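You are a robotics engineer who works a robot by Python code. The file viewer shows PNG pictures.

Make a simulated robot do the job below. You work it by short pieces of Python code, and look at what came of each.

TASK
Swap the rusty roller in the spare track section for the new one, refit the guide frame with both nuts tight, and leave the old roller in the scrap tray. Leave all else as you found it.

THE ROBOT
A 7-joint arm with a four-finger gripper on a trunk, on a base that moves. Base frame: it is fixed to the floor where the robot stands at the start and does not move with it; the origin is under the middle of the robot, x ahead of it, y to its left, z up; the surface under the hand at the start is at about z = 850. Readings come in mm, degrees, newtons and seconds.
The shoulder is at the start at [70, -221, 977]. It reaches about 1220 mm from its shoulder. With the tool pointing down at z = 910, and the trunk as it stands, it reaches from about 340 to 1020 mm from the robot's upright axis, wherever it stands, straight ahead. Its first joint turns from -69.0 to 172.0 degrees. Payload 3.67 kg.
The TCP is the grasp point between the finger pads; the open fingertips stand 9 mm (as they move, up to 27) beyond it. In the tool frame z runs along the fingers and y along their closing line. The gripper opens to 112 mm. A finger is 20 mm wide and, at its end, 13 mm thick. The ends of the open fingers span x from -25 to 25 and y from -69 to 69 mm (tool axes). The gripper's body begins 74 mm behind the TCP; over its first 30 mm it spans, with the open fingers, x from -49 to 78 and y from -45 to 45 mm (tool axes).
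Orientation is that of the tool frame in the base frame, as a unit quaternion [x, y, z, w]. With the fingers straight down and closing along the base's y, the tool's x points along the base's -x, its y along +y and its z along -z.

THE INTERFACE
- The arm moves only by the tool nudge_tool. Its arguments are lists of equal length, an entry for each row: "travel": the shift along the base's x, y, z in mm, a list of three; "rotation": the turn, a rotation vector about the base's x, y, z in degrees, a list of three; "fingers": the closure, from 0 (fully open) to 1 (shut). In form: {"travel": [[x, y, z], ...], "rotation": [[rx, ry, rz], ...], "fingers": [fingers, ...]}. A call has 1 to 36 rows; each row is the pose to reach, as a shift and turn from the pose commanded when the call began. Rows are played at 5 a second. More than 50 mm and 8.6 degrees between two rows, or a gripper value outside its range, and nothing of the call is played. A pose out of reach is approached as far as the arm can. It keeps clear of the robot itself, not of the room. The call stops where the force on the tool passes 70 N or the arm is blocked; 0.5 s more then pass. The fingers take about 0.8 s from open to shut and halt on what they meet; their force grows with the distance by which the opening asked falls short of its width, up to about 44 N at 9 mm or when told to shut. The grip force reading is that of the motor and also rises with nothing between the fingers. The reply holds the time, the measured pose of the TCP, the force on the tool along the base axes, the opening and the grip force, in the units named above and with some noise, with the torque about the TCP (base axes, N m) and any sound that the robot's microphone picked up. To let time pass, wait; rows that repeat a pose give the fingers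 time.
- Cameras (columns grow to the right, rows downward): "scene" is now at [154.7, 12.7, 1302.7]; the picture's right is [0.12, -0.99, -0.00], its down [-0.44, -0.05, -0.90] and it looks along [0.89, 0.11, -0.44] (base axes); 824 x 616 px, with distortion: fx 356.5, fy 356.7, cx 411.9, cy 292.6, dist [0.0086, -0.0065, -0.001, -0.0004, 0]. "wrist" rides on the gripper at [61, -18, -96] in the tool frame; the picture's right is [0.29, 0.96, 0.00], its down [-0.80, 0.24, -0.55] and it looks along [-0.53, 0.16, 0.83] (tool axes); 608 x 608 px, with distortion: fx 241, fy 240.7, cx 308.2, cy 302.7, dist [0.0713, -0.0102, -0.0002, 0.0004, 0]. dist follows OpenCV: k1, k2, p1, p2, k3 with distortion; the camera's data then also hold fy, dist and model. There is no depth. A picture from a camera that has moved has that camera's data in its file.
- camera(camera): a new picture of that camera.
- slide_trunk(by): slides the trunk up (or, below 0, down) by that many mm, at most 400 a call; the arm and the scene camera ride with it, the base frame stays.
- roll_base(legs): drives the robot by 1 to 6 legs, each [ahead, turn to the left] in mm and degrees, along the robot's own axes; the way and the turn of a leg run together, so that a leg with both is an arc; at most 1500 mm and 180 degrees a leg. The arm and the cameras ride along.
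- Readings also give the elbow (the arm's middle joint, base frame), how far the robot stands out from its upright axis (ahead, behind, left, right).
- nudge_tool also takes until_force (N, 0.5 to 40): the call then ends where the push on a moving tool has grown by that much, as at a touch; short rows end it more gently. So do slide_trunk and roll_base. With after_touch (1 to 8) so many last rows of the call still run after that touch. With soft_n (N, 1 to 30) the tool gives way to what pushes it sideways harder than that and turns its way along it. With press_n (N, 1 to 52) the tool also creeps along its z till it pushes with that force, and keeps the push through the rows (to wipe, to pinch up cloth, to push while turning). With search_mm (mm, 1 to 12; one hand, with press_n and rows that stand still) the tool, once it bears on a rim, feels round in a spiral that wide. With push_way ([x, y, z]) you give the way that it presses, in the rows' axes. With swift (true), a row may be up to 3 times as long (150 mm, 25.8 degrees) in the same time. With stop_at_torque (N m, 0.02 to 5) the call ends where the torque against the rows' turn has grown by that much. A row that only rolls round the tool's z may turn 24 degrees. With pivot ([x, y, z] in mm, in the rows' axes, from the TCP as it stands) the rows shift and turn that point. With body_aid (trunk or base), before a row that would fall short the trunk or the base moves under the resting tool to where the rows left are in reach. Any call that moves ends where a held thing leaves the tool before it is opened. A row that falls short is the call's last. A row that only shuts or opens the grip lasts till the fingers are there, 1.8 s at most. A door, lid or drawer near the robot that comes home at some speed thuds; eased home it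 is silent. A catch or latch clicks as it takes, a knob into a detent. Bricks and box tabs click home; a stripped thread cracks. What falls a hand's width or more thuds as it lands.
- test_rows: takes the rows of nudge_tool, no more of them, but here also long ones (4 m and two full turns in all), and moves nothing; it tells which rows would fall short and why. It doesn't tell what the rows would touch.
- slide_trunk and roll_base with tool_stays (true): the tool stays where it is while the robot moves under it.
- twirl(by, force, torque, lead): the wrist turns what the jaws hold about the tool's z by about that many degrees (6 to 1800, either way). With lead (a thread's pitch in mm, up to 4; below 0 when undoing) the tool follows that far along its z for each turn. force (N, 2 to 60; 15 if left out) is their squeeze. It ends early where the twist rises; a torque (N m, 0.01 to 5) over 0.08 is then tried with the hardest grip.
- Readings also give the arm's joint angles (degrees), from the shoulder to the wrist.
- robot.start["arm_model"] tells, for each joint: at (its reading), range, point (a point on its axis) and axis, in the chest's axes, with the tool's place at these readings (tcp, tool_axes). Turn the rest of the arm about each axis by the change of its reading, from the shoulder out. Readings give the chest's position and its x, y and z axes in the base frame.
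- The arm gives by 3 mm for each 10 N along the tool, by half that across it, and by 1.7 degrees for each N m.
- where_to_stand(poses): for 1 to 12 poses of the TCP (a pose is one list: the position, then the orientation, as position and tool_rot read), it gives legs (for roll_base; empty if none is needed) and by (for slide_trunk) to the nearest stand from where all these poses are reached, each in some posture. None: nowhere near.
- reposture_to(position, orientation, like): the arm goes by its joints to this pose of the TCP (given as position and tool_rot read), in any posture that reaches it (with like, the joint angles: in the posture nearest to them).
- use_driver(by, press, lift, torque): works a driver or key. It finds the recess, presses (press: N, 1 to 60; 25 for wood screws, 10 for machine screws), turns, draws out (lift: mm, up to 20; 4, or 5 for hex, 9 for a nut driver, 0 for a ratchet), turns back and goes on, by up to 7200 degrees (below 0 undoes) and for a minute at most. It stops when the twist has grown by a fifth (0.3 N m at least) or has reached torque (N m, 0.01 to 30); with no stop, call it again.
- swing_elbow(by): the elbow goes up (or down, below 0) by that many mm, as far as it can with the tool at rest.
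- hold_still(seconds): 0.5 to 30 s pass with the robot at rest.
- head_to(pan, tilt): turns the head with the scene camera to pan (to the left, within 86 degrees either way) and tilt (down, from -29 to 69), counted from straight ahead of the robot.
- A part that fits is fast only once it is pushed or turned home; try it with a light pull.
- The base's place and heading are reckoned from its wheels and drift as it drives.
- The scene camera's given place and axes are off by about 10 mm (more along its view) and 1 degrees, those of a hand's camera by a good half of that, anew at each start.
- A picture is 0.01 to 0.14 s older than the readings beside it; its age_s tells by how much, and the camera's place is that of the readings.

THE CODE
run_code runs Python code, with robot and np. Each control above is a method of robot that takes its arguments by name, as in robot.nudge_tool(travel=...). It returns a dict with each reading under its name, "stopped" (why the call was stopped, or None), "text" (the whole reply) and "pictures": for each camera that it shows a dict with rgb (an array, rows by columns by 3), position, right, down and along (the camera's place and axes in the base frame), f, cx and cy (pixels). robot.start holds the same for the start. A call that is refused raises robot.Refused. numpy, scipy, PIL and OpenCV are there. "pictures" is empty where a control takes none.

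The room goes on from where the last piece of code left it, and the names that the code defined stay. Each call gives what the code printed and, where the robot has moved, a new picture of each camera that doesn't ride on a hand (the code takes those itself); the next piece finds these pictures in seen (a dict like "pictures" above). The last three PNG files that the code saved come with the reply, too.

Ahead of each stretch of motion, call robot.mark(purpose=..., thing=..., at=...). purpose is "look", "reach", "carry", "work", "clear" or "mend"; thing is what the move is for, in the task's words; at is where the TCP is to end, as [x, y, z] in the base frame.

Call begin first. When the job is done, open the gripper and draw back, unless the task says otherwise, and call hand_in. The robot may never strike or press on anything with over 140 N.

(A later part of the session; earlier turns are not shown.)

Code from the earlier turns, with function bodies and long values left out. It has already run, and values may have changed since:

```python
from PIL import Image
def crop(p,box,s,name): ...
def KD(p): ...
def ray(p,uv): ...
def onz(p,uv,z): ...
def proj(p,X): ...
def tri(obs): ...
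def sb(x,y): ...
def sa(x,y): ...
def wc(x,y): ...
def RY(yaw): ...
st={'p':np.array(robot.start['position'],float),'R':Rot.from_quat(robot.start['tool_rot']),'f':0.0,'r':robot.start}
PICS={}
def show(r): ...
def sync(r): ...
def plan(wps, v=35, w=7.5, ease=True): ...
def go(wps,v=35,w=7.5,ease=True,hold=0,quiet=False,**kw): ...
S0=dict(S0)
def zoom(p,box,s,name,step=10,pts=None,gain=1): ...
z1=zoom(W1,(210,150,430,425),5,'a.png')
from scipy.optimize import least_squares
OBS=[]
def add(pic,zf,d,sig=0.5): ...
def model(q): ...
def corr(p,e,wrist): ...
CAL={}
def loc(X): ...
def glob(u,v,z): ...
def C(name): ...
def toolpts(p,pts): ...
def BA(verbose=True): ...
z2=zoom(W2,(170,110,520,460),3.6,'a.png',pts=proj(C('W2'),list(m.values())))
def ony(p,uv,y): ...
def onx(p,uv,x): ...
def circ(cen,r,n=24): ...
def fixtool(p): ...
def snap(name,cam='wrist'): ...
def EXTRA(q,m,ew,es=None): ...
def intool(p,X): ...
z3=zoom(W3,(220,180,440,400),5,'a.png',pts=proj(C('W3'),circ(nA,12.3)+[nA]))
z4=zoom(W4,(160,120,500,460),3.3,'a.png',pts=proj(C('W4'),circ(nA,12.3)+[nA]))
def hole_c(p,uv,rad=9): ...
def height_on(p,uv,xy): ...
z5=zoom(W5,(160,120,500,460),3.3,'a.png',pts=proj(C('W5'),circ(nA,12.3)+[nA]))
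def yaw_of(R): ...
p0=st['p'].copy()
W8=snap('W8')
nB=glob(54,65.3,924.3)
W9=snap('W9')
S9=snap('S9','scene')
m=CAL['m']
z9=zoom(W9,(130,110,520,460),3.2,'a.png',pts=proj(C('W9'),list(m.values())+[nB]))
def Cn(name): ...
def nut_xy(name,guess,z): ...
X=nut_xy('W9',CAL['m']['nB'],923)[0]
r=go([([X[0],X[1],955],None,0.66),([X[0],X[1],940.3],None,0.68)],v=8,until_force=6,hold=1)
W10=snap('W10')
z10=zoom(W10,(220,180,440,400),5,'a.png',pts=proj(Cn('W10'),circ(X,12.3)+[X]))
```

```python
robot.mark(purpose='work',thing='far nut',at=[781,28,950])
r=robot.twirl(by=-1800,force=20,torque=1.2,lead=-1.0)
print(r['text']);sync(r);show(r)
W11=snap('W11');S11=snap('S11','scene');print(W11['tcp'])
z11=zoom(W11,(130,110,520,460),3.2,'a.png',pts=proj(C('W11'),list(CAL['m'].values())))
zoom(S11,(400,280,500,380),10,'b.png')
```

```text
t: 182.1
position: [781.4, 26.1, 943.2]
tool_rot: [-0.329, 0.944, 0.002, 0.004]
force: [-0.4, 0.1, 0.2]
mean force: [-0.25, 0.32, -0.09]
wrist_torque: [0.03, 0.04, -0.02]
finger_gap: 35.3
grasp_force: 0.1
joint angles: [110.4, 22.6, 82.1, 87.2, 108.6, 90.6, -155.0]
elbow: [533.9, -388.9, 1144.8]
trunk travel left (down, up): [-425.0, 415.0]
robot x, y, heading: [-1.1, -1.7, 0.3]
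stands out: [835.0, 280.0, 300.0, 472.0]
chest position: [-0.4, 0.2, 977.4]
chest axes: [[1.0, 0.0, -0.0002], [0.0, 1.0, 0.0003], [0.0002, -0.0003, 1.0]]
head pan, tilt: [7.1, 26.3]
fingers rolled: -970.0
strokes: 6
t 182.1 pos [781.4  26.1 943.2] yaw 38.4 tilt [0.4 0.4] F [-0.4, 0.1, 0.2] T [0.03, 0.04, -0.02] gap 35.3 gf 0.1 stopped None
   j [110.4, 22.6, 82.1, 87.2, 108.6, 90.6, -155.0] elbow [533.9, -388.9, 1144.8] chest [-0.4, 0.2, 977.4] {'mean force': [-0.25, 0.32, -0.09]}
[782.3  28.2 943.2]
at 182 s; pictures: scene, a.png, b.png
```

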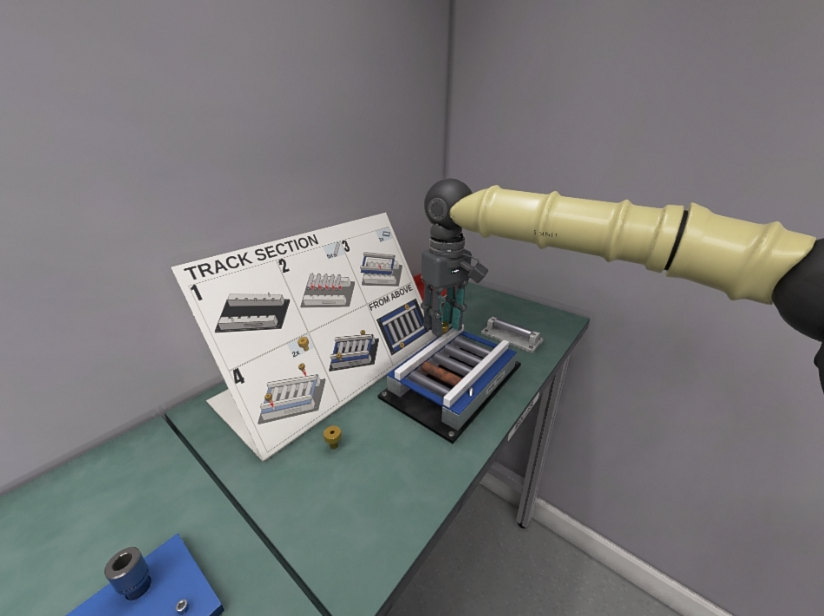

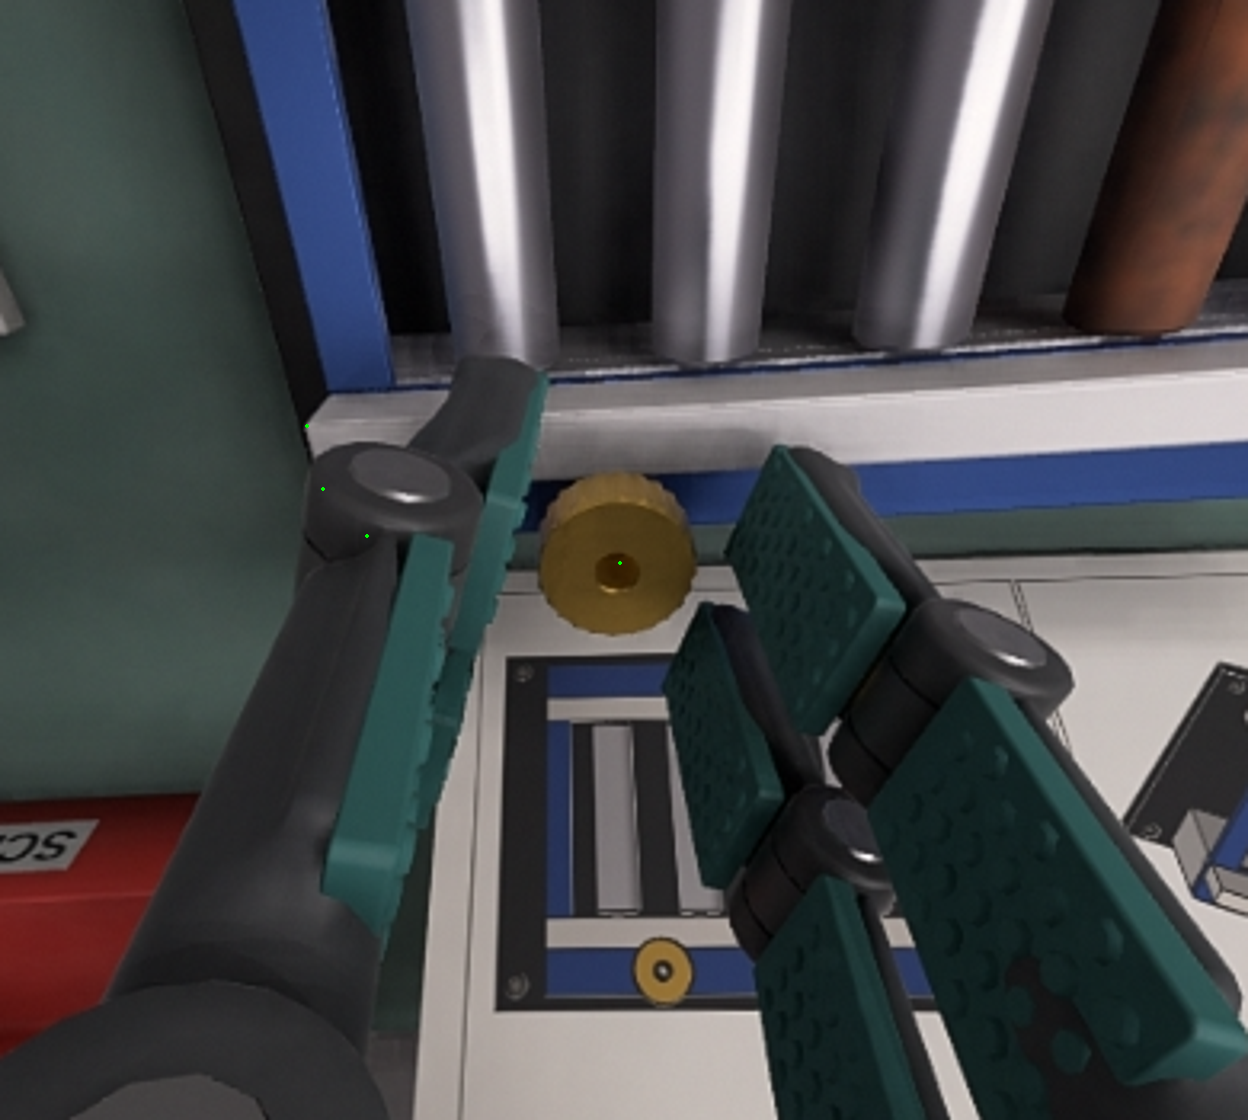

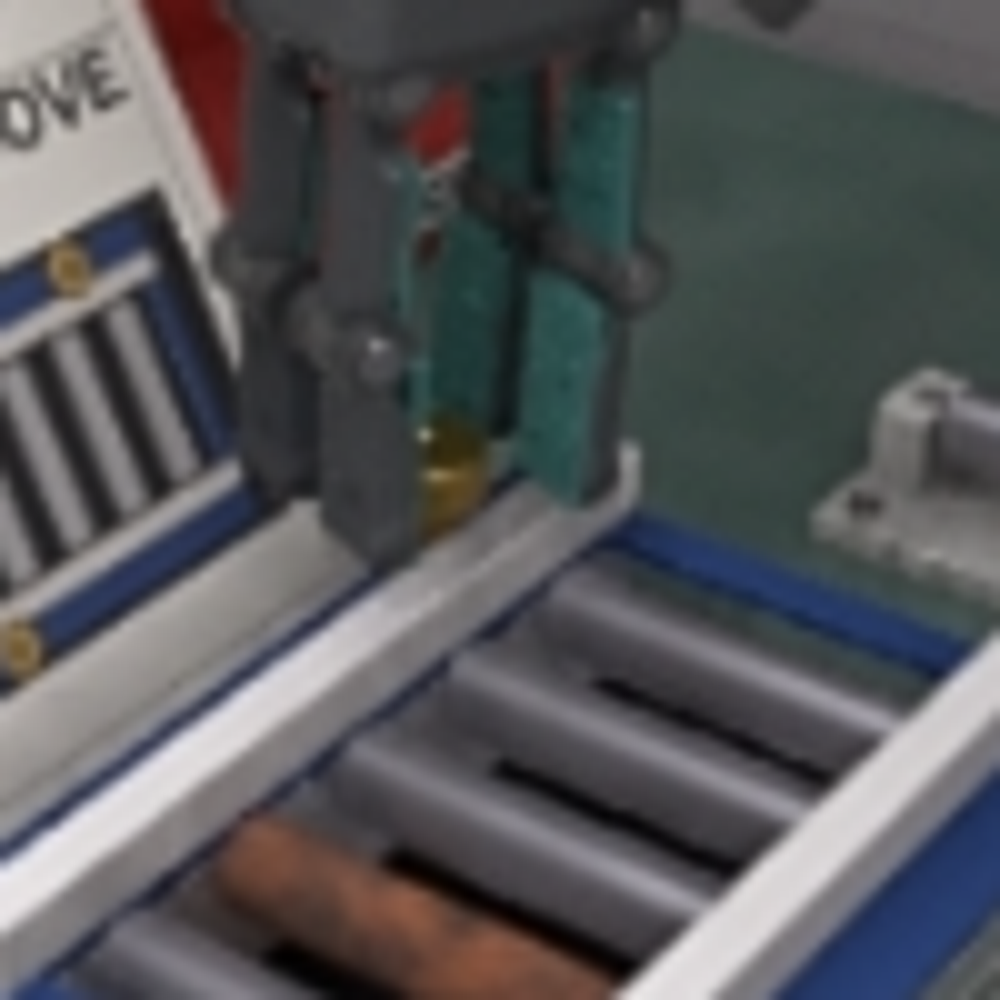

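```python
r=robot.twirl(by=-1800,force=20,torque=1.2,lead=-1.0)
print(r['text']);sync(r);show(r)
W12=snap('W12');S12=snap('S12','scene');print(W12['tcp'])
z12=zoom(W12,(130,110,520,460),3.2,'a.png',pts=proj(C('W12'),list(CAL['m'].values())))
zoom(S12,(400,280,500,380),10,'b.png')
```

```text
t: 244.6
position: [781.8, 27.4, 950.0]
tool_rot: [-0.038, 0.999, 0.009, 0.005]
force: [-0.2, -0.3, 0.1]
mean force: [-0.27, 0.12, 0.12]
wrist_torque: [0.02, -0.02, 0.0]
finger_gap: 35.9
grasp_force: 0.0
joint angles: [112.5, 22.5, 79.7, 87.2, 110.8, 88.6, -121.5]
elbow: [529.8, -389.2, 1159.0]
trunk travel left (down, up): [-425.0, 415.0]
robot x, y, heading: [-1.1, -1.7, 0.3]
stands out: [834.0, 280.0, 300.0, 474.0]
chest position: [-0.4, 0.2, 977.4]
chest axes: [[1.0, 0.0, -0.0002], [0.0, 1.0, 0.0003], [0.0002, -0.0003, 1.0]]
head pan, tilt: [7.1, 26.3]
fingers rolled: -686.0
strokes: 6
t 244.6 pos [781.8  27.4 950. ] yaw 4.4 tilt [0.5 1.1] F [-0.2, -0.3, 0.1] T [0.02, -0.02, 0.0] gap 35.9 gf 0.0 stopped None
   j [112.5, 22.5, 79.7, 87.2, 110.8, 88.6, -121.5] elbow [529.8, -389.2, 1159.0] chest [-0.4, 0.2, 977.4] {'mean force': [-0.27, 0.12, 0.12]}
[781.   27.6 949.3]
at 245 s; pictures: scene, a.png, b.png
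```

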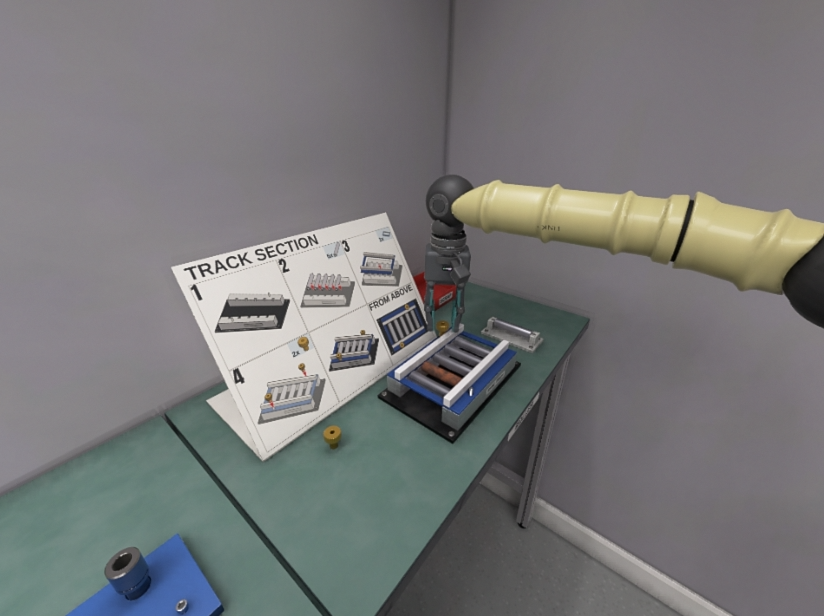

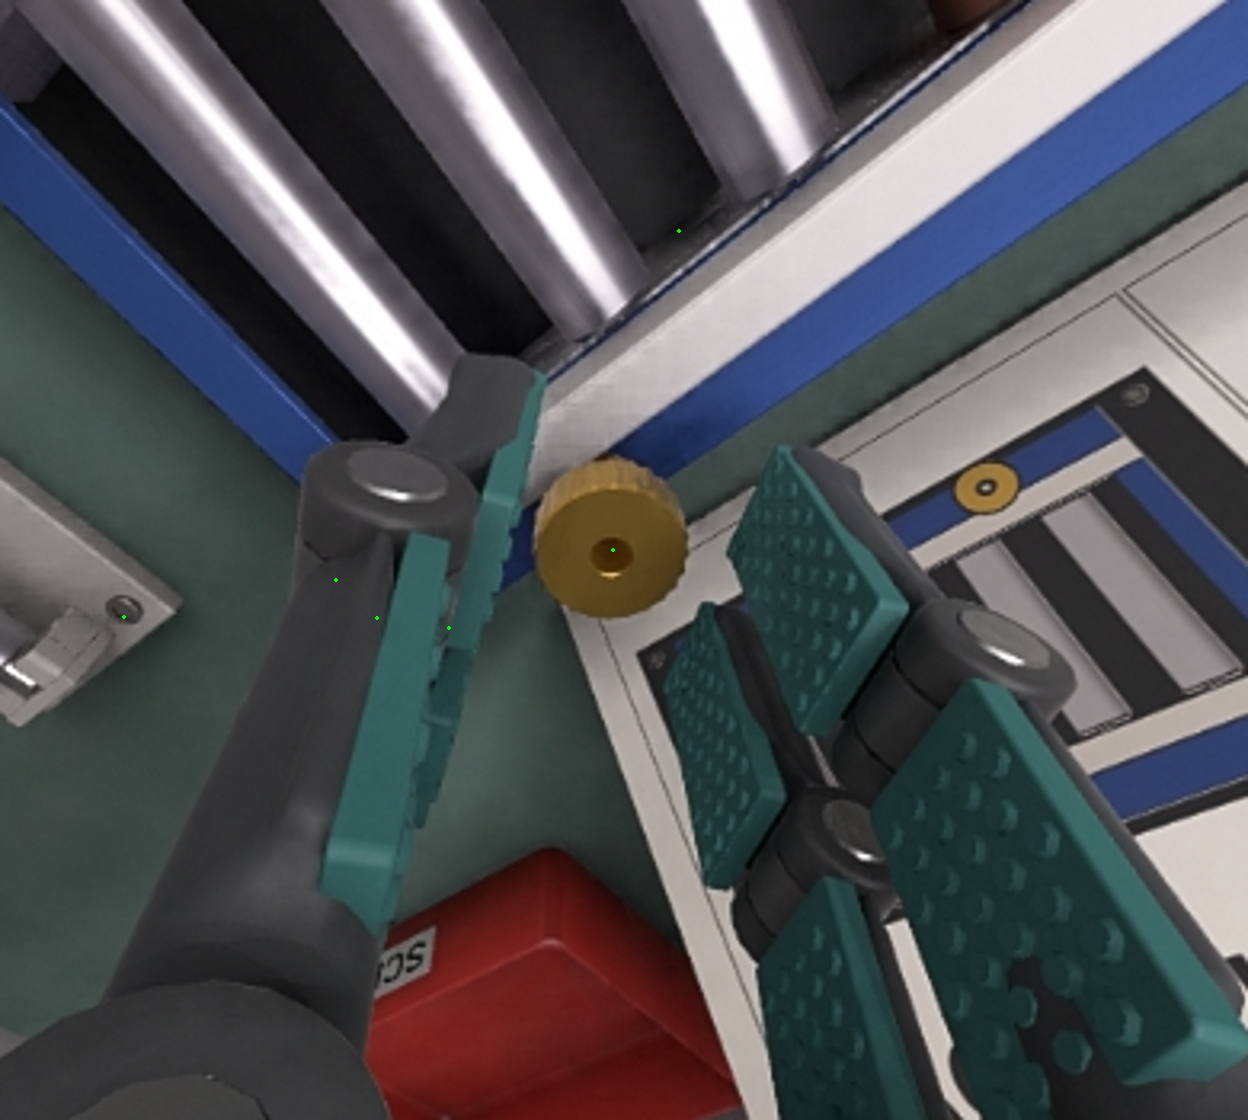

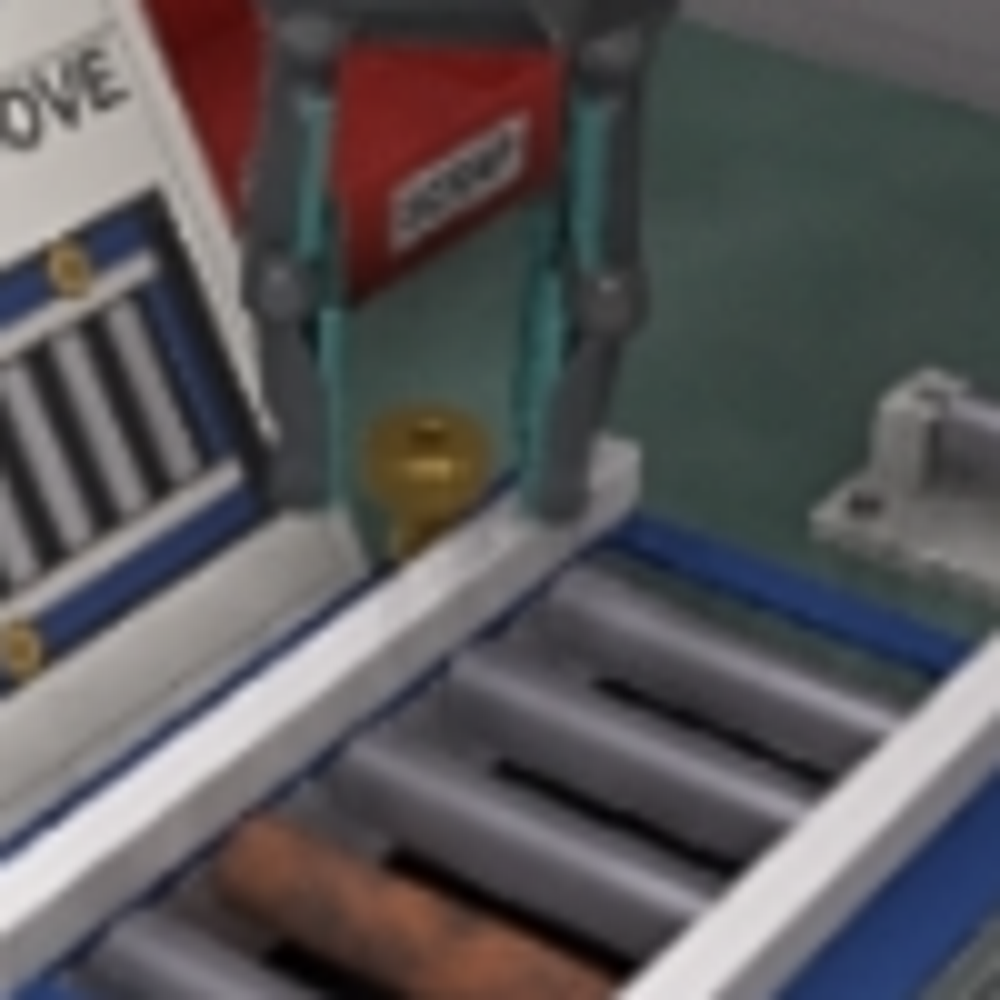

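```python
nB=np.array([780.6,28.3,923])
for n,zf,uv in [('W9',z9,(621,520)),('W10',z10,(522,555)),('W11',z11,(617,572)),('W12',z12,(611,555))]:
    c=Cn(n);X=height_on(c,zf(*uv),nB);print(n,X,intool(PICS[n],X))
ims=[Image.fromarray(p['rgb']).crop((430,315,456,341)).resize((416,416),Image.BICUBIC) for p in (S0,S9,S12)]
im=Image.new('RGB',(1248,416));[im.paste(a,(416*i,0)) for i,a in enumerate(ims)];im.save('a.png')
zoom(W12,(285,245,360,320),12,'b.png',pts=proj(Cn('W12'),circ(nB+[0,0,3],12.5)),gain=1.3)
```

```text
W9 [780.6  28.3 923.6] [-2.3  3.3 45.1]
W10 [780.6  28.3 922.5] [ 0.2  1.2 17.7]
W11 [781.6  27.8 925.1] [ 1.   0.1 18.1]
W12 [780.9  27.7 924.6] [ 0.3 -0.4 24.7]
at 245 s; pictures: a.png, b.png
```

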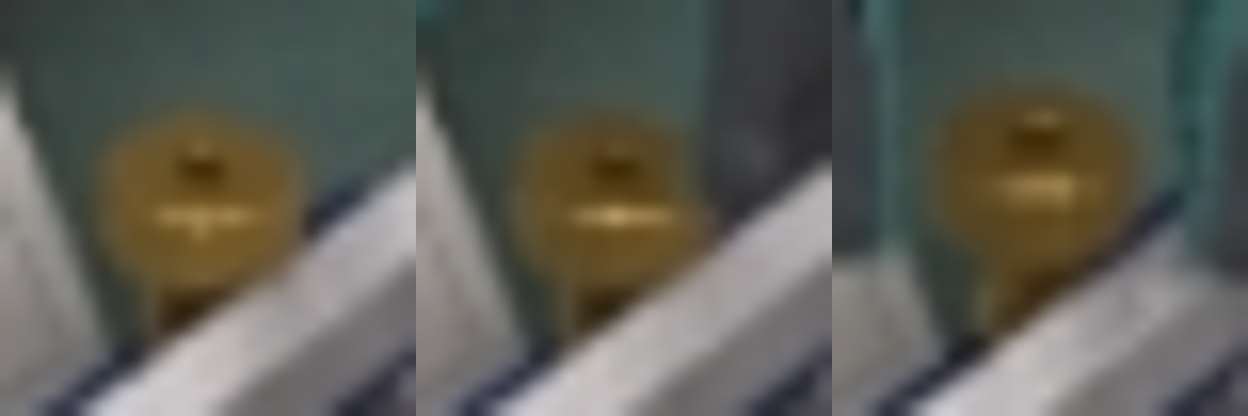

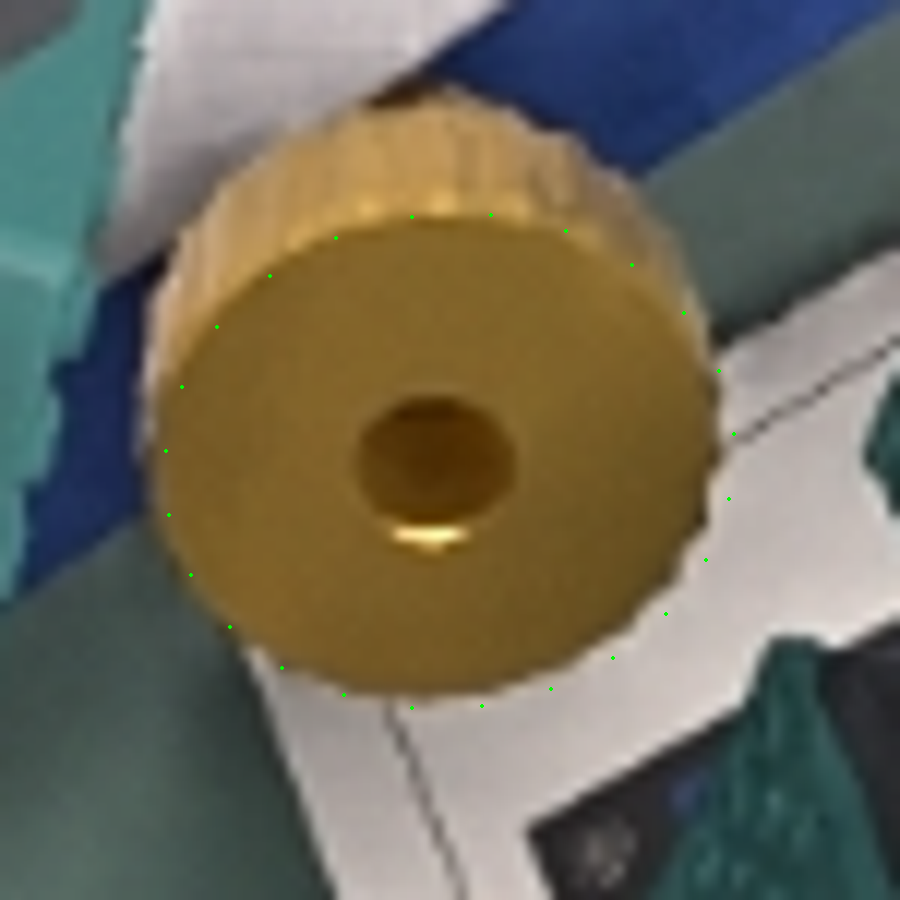

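```python
print(onz(Cn('W12'),z12(611,555),927))
st['f']=0.68
robot.mark(purpose='work',thing='far nut',at=[780.6,28.3,950])
r=go([([780.7,28.0,943.3],RY(4.4),0.68)],v=4,until_force=6,hold=1)
W13=snap('W13');print(W13['tcp']);print(nut_xy('W13',nB+[0,0,4],927))
zoom(W13,(220,180,440,400),5,'a.png',pts=proj(Cn('W13'),circ(nB+[0,0,4],12.5)))
```

```text
[779.7  27.  927. ]
t 245.6 pos [779.5  27.3 944.3] yaw 4.4 tilt [-0.   0.2] F [-0.8, -0.2, 0.4] T [0.01, 0.02, 0.02] gap 35.9 gf 0.1 stopped None
   j [112.4, 22.2, 79.3, 87.3, 110.7, 89.0, -121.3] elbow [530.1, -383.9, 1160.7] chest [-0.4, 0.3, 977.4] {}
[779.5  28.8 943.2]
(array([779.8,  28. , 927. ]), array([-0.2, -0.9, 16.2]), array([320. , 291.7]))
at 246 s; pictures: scene, a.png
```

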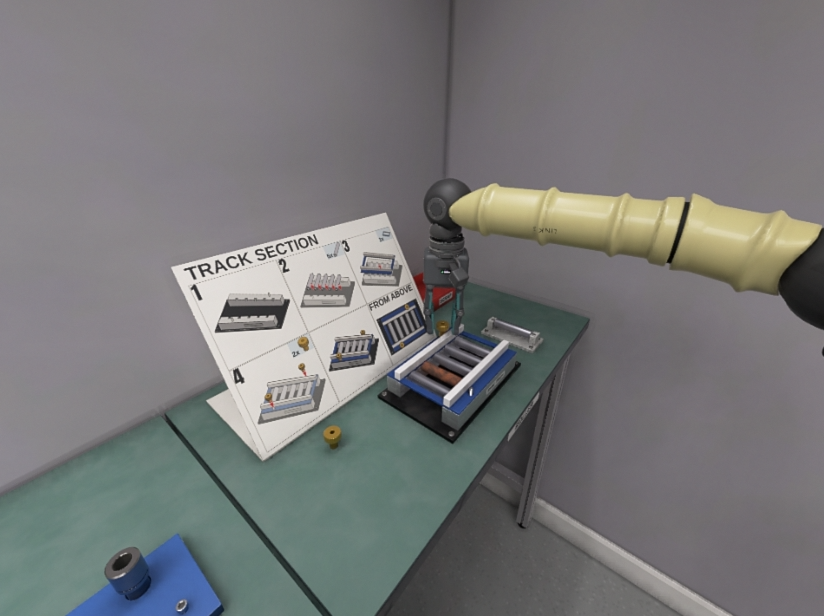

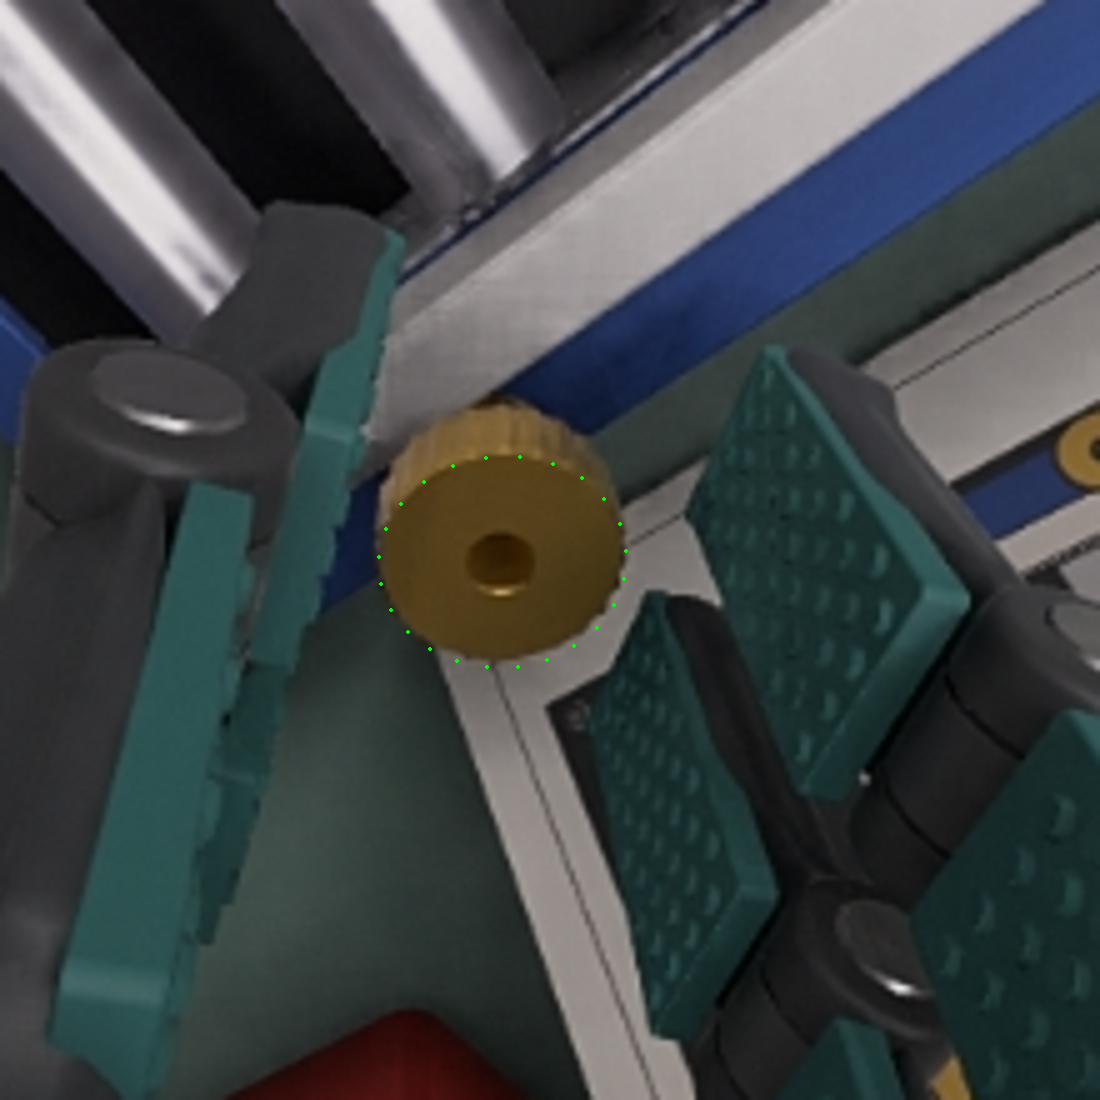

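```python
r=robot.twirl(by=-540,force=20,torque=1.2,lead=-1.0)
print(r['text']);sync(r);show(r)
W14=snap('W14');S14=snap('S14','scene');print(W14['tcp'])
z14=zoom(W14,(130,110,520,460),3.2,'a.png')
zoom(S14,(400,280,500,380),10,'b.png')
```

```text
t: 283.5
position: [780.3, 28.8, 949.8]
tool_rot: [-0.038, 0.999, 0.004, 0.0]
force: [0.1, 0.3, 0.4]
wrist_torque: [0.02, -0.01, 0.02]
finger_gap: 22.7
grasp_force: 43.8
joint angles: [112.4, 22.3, 79.8, 86.9, 110.9, 89.5, -121.7]
elbow: [532.8, -386.4, 1159.6]
trunk travel left (down, up): [-425.0, 415.0]
robot x, y, heading: [-1.1, -1.7, 0.3]
stands out: [835.0, 280.0, 300.0, 472.0]
chest position: [-0.3, 0.2, 977.4]
chest axes: [[1.0, 0.0, -0.0003], [0.0, 1.0, 0.0003], [0.0003, -0.0003, 1.0]]
head pan, tilt: [7.1, 26.3]
fingers rolled: -540.0
strokes: 4
stopped: it has come off its thread and is still held
t 283.5 pos [780.3  28.8 949.8] yaw 4.4 tilt [-0.   0.5] F [0.1, 0.3, 0.4] T [0.02, -0.01, 0.02] gap 22.7 gf 43.8 stopped it has come off its thread and is still held
   j [112.4, 22.3, 79.8, 86.9, 110.9, 89.5, -121.7] elbow [532.8, -386.4, 1159.6] chest [-0.3, 0.2, 977.4] {}
[780.5  27.1 950.3]
at 284 s; pictures: scene, a.png, b.png
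```

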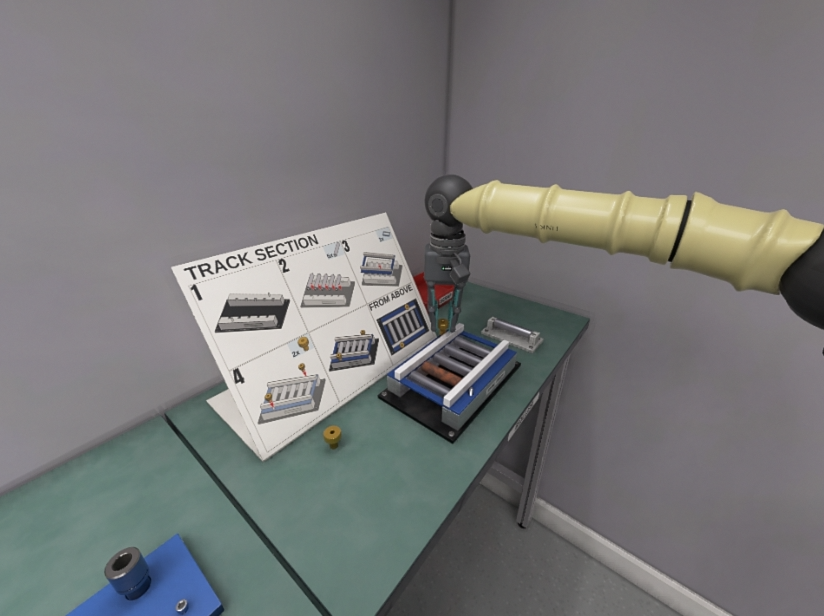

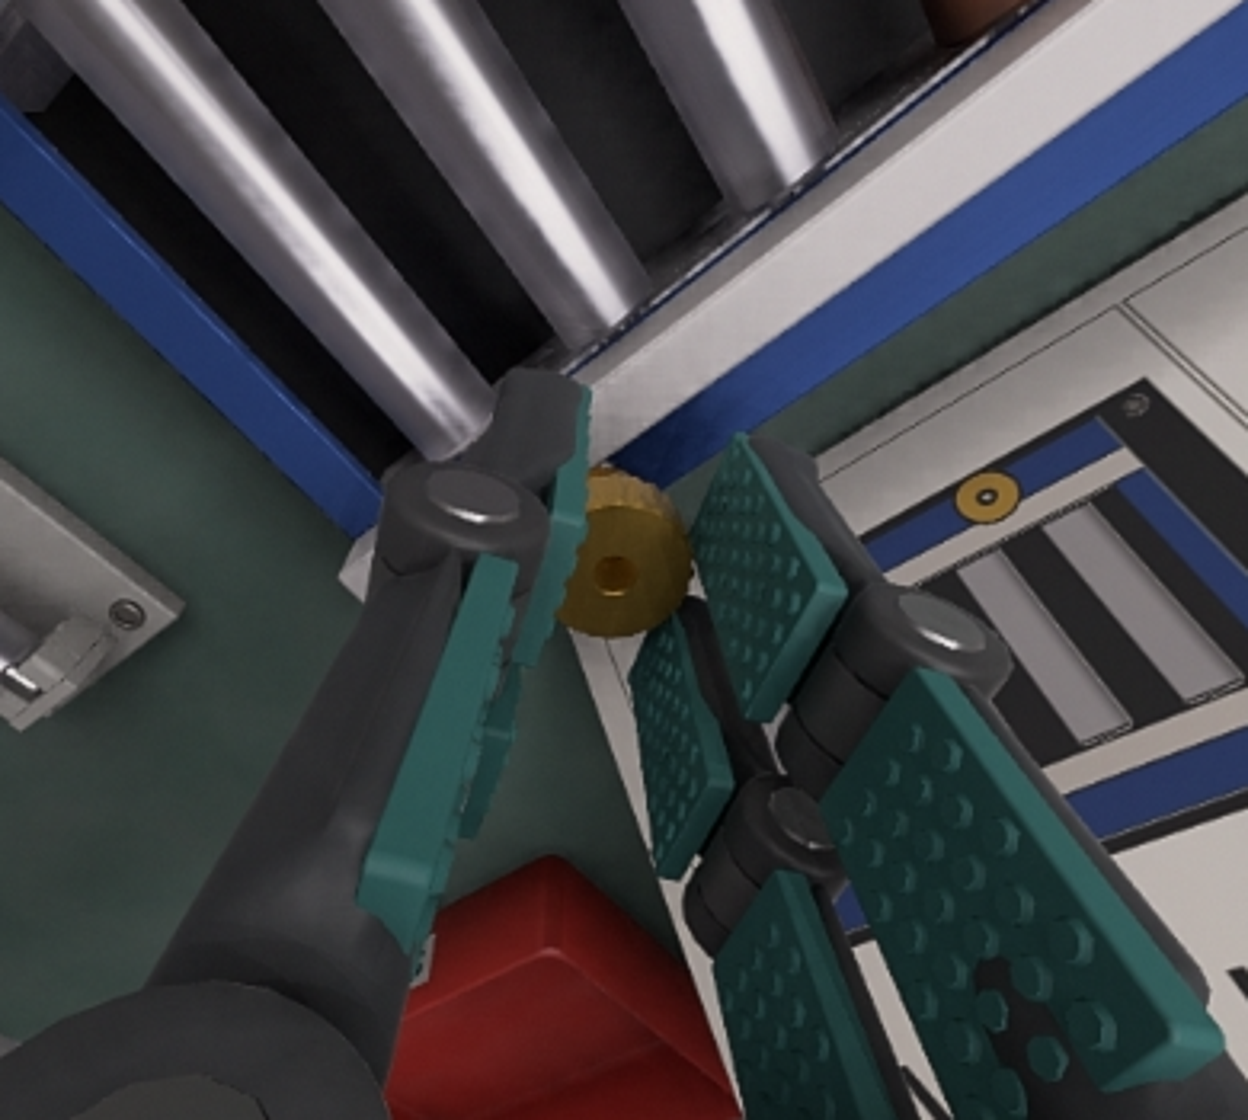

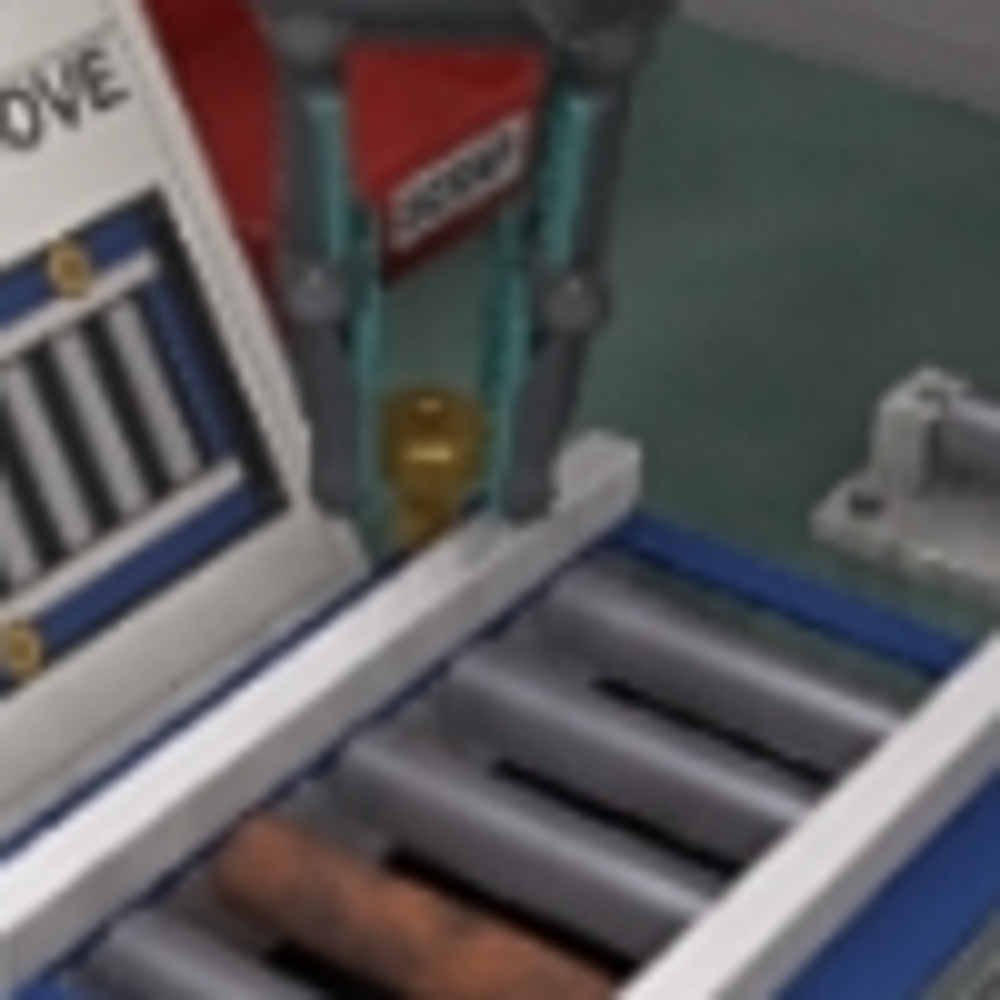

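```python
st['f']=1.0; st['p']=np.array([780.4,27.8,950.]); st['R']=W14['R']
PB=glob(-172,60,897)
robot.mark(purpose='carry',thing='far nut',at=PB.tolist())
wps=[([780.4,27.8,970],None,1),(glob(0,63,980),RY(-8),1),(glob(-150,60,968),RY(-30),1),(glob(-172,60,930),RY(-32),1),(glob(-172,60,905),RY(-32),1)]
r=go(wps,v=28)
r=go([(glob(-172,60,892),None,1)],v=2,until_force=2.0,ease=False)
W15=snap('W15');print(W15['tcp'])
zoom(W15,(160,120,500,460),3.3,'a.png')
```

```text
t 286.4 pos [584.5 141.3 904.8] yaw -31.9 tilt [0.3 0.2] F [-0.2, -0.3, -1.1] T [-0.03, 0.01, 0.0] gap 22.7 gf 43.3 stopped None
   j [119.0, 15.6, 76.4, 108.2, 115.2, 77.2, -61.7] elbow [519.6, -324.4, 1215.8] chest [-0.5, 0.3, 977.5] {}
t: 288.1
position: [583.6, 140.8, 896.6]
tool_rot: [0.275, 0.961, 0.002, 0.002]
force: [0.1, 0.6, 1.4]
wrist_torque: [0.01, 0.0, -0.01]
finger_gap: 22.7
grasp_force: 43.9
joint angles: [118.6, 15.5, 76.1, 108.5, 114.7, 76.7, -61.4]
elbow: [521.6, -324.1, 1213.1]
joints allow a turn about the tool's z of: [270.0, -110.0]
trunk travel left (down, up): [-425.0, 415.0]
robot x, y, heading: [-1.1, -1.7, 0.3]
stands out: [640.0, 280.0, 300.0, 401.0]
chest position: [-0.5, 0.3, 977.4]
chest axes: [[1.0, 0.0001, -0.0001], [-0.0001, 1.0, 0.0001], [0.0001, -0.0001, 1.0]]
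head pan, tilt: [7.1, 26.3]
stopped in row 6: the force on the tool changed by as much as was asked; the commanded pose now lies on the row's line, as far along as the tool got
t 288.1 pos [583.6 140.8 896.6] yaw -31.9 tilt [0.3 0.2] F [0.1, 0.6, 1.4] T [0.01, 0.0, -0.01] gap 22.7 gf 43.9 stopped stopped in row 6: the force on the tool changed by as much as was asked; the commanded pose now lies on the row's line, as far along as the tool got
   j [118.6, 15.5, 76.1, 108.5, 114.7, 76.7, -61.4] elbow [521.6, -324.1, 1213.1] chest [-0.5, 0.3, 977.4] {}
[584.5 142.3 897.5]
at 288 s; pictures: scene, a.png
```

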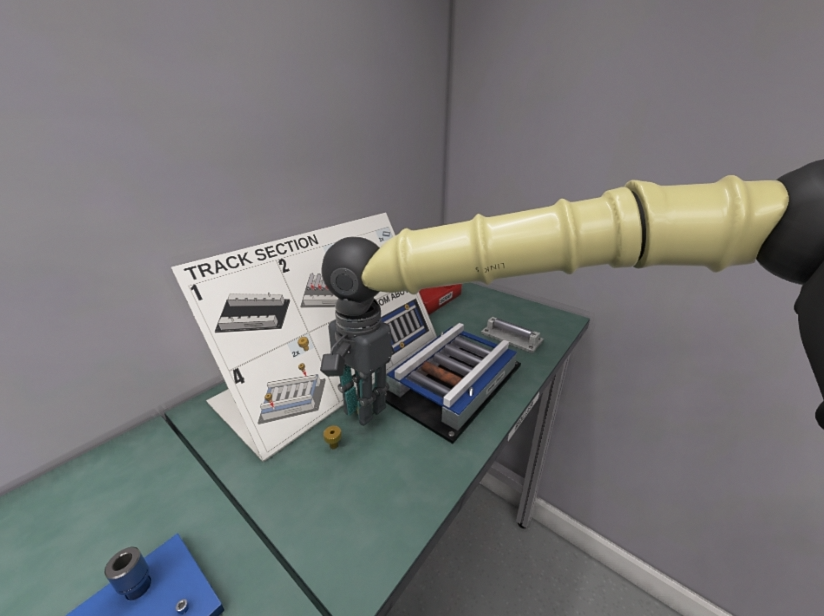

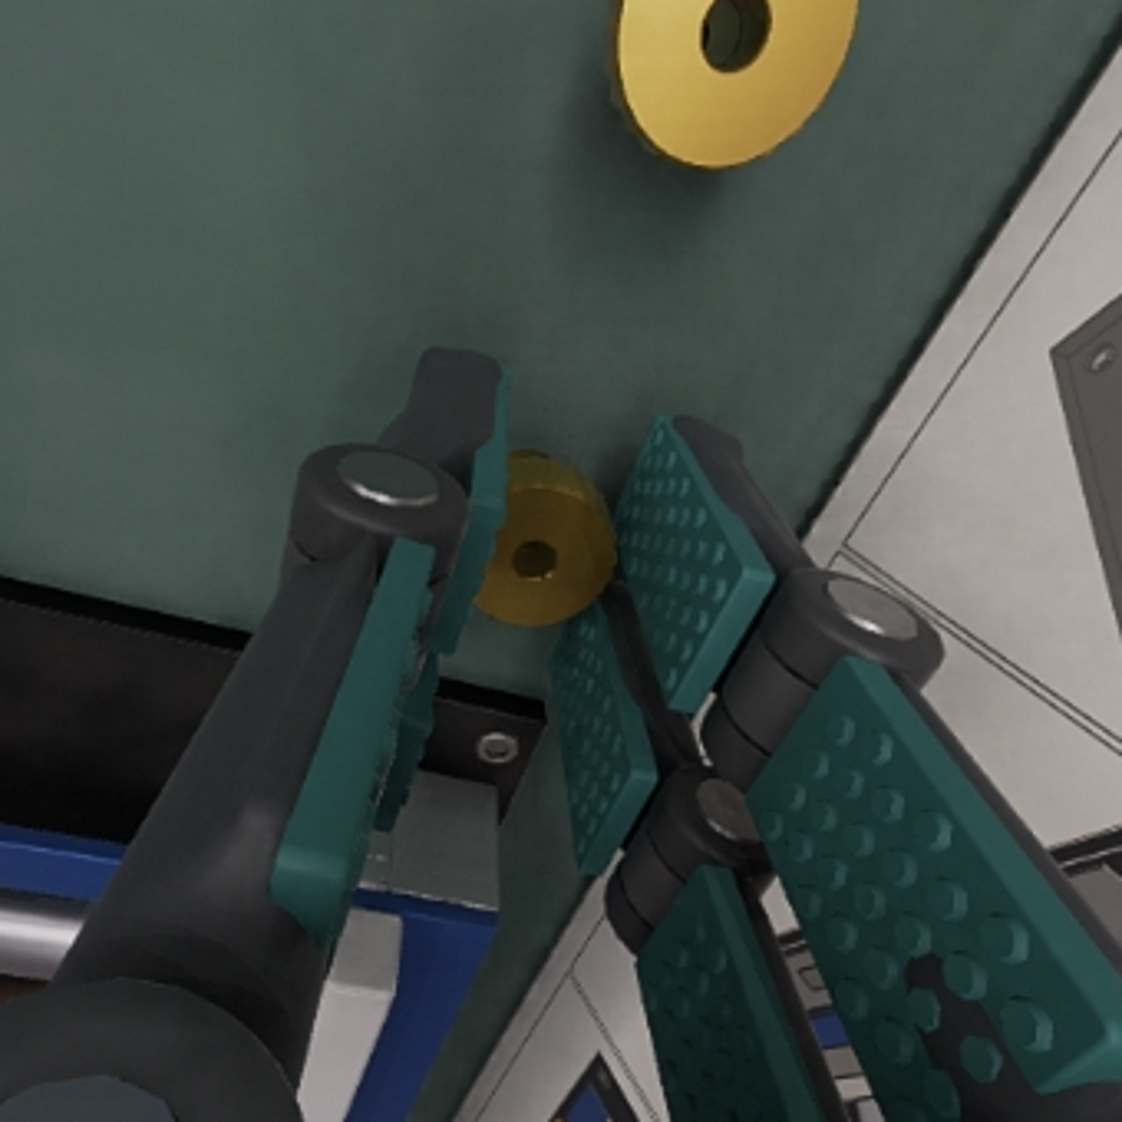

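```python
add('W11',z11,dict(rLfi=(306,428)))
add('W12',z12,dict(hL=(125,608)))
add('W14',z14,dict(hL=(127,613),rLfi=(338,576)))
add('W15',z5,dict(scL=(497,747),fnL=(499,910),rLno=(396,990)))
BA()
E=[]
def addE(n,zf,i,pts):
    for p in pts: E.append((n,i,zf(*p)))
addE('W11',z11,4,[(408,0),(452,340),(537,0),(556,330)]);addE('W11',z11,3,[(657,0),(653,330),(791,0),(760,340)]);addE('W11',z11,2,[(914,0),(855,320),(1053,0),(972,320)]);addE('W11',z11,1,[(1160,0),(1065,310),(1247,170),(1198,315)])
addE('W9',z9,3,[(130,155),(500,283),(100,258),(400,350)]);addE('W9',z9,2,[(100,35),(560,200),(400,0),(590,85)])
addE('W1',z1,0,[(385,385),(790,500),(370,470),(760,585)]);addE('W1',z1,1,[(345,555),(720,650),(325,640),(690,730)])
addE('W2',z2,0,[(730,405),(1070,508),(690,503),(1040,597)])
def locray(c,uv):
    o,d=ray(c,uv);o2=loc(o);return o2,loc(o+d)-o2
RR=[(locray(C(n),uv),i) for n,i,uv in E]
def res(x):
    out=[]
    for (o,d),i in RR:
        a=np.array([x[0]+(i-2)*x[1],x[2]])-o[[0,2]];e=d[[0,2]]/np.linalg.norm(d[[0,2]])
        out.append(abs(a[0]*e[1]-a[1]*e[0])-x[3])
    return out
s=least_squares(res,[0,35,886,9]);print(s.x,np.round(s.fun,1))
```

```text
cost 60.11190953659211 315
{'cx': (700.1, 0.3), 'cy': (0.7, 0.2), 'th': (-31.8, 0.1), 'zf': (891.7, 1.2), 'L': (104.0, 0.2), 'Wd': (74.5, 0.2), 'ro': (56.5, 0.2), 'ri': (45.4, 0.1), 'zr': (909.0, 1.2), 'su': (116.4, 0.2), 'sv': (70.9, 0.2), 'zs': (860.2, 1.2), 'zb': (858.4, 1.3), 'bi': (44.6, 0.3), 'xo': (24.9, 0.2), 'xi': (5.1, 0.2), 'hy': (56.6, 0.3), 'tz': (8.5, 1.0), 'tz2': (25.9, 1.1), 'hy2': (24.1, 0.2)}
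ew [-7.02, -3.65, 7.27, 0.22, -0.11, -0.05] [0.26, 0.6, 1.02, 0.09, 0.1, 0.07] es [2.08, 2.3, 5.7, 0.23, -0.14, -0.04]
hL [876.7 -70.6 859.3] [1.5 0.6 1.7] loc [187.7  32.4 859.3]
hR [ 822.3 -160.9  858.1] [1.  0.9 1.5] loc [188.9 -73.1 858.1]
nA [618.7 -26.6 922.9] [0.7 0.3 1.6] loc [-54.9 -66.1 922.9]
nB [781.2  28.2 921.8] [0.9 0.4 1.6] loc [ 54.4  66.1 921.8]
  res W1 rLni [ 1.4 -0. ]
  res W15 fnL [-0.2  1.4]
  res W7 fnL [-0.3  1.3]
[  0.4  36.3 885.    9.3] [-0.3  0.2  0.2  0.1  0.2  0.1  0.2  0.4 -0.6  0.2  0.1  0.1  0.4 -0.  -1.1  0.2  0.3 -0.2  0.6  0.3  0.5  0.1  1.3 -0.2 -0.7 -0.5 -1.8 -0.3 -0.8
  0.   0.5  0.   0.5 -0.1  0.3 -0.3]
at 288 s; pictures: none, as the robot has not moved
```

```python
p0=st['p'].copy()
robot.mark(purpose='clear',thing='far nut',at=(p0+[0,0,30]).tolist())
r=robot.nudge_tool(travel=[[0,0,0]]*3,rotation=[[0,0,0]]*3,fingers=[0.8,0.72,0.6]);st['f']=0.6;st['r']=r;show(r)
W16=snap('W16')
G=glob(0,-51,924)
robot.mark(purpose='reach',thing='guide frame',at=G.tolist())
r=go([(p0+[0,0,28],None,None),(glob(-140,35,960),RY(-31.8),None),(glob(-25,-42,962),None,0.68),(glob(0,-51,946),None,0.7)],v=30,hold=1)
W17=snap('W17');S17=snap('S17','scene');print(W17['tcp'],loc(W17['tcp']))
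m=CAL['m']
z17=zoom(W17,(170,0,608,460),2.7,'a.png',pts=proj(Cn('W17'),list(m.values())+[glob(-54.9,-66.1,891.7)]))
zoom(W16,(220,180,440,400),4,'b.png')
```

```text
t 289.3 pos [584.7 142.4 896. ] yaw -31.9 tilt [0.2 0.2] F [-0.6, -0.8, -0.2] T [-0.01, 0.02, 0.01] gap 44.3 gf 0.1 stopped None
   j [118.5, 15.4, 76.1, 108.4, 114.7, 76.6, -61.4] elbow [521.6, -324.1, 1213.1] chest [-0.4, 0.3, 977.4] {'mean force': [0.1, 0.24, 0.07]}
t 292.2 pos [672.9 -42.9 948.5] yaw -31.7 tilt [-0.2  0.1] F [-0.4, -0.3, -0.1] T [0.02, 0.01, 0.01] gap 33.3 gf 0.1 stopped None
   j [120.0, 33.2, 74.6, 106.2, 114.7, 85.3, -79.7] elbow [466.9, -474.4, 1197.9] chest [-0.4, 0.2, 977.4] {}
[674.3 -44.5 950.4] [  1.9 -52.  950.4]
at 292 s; pictures: scene, a.png, b.png
```

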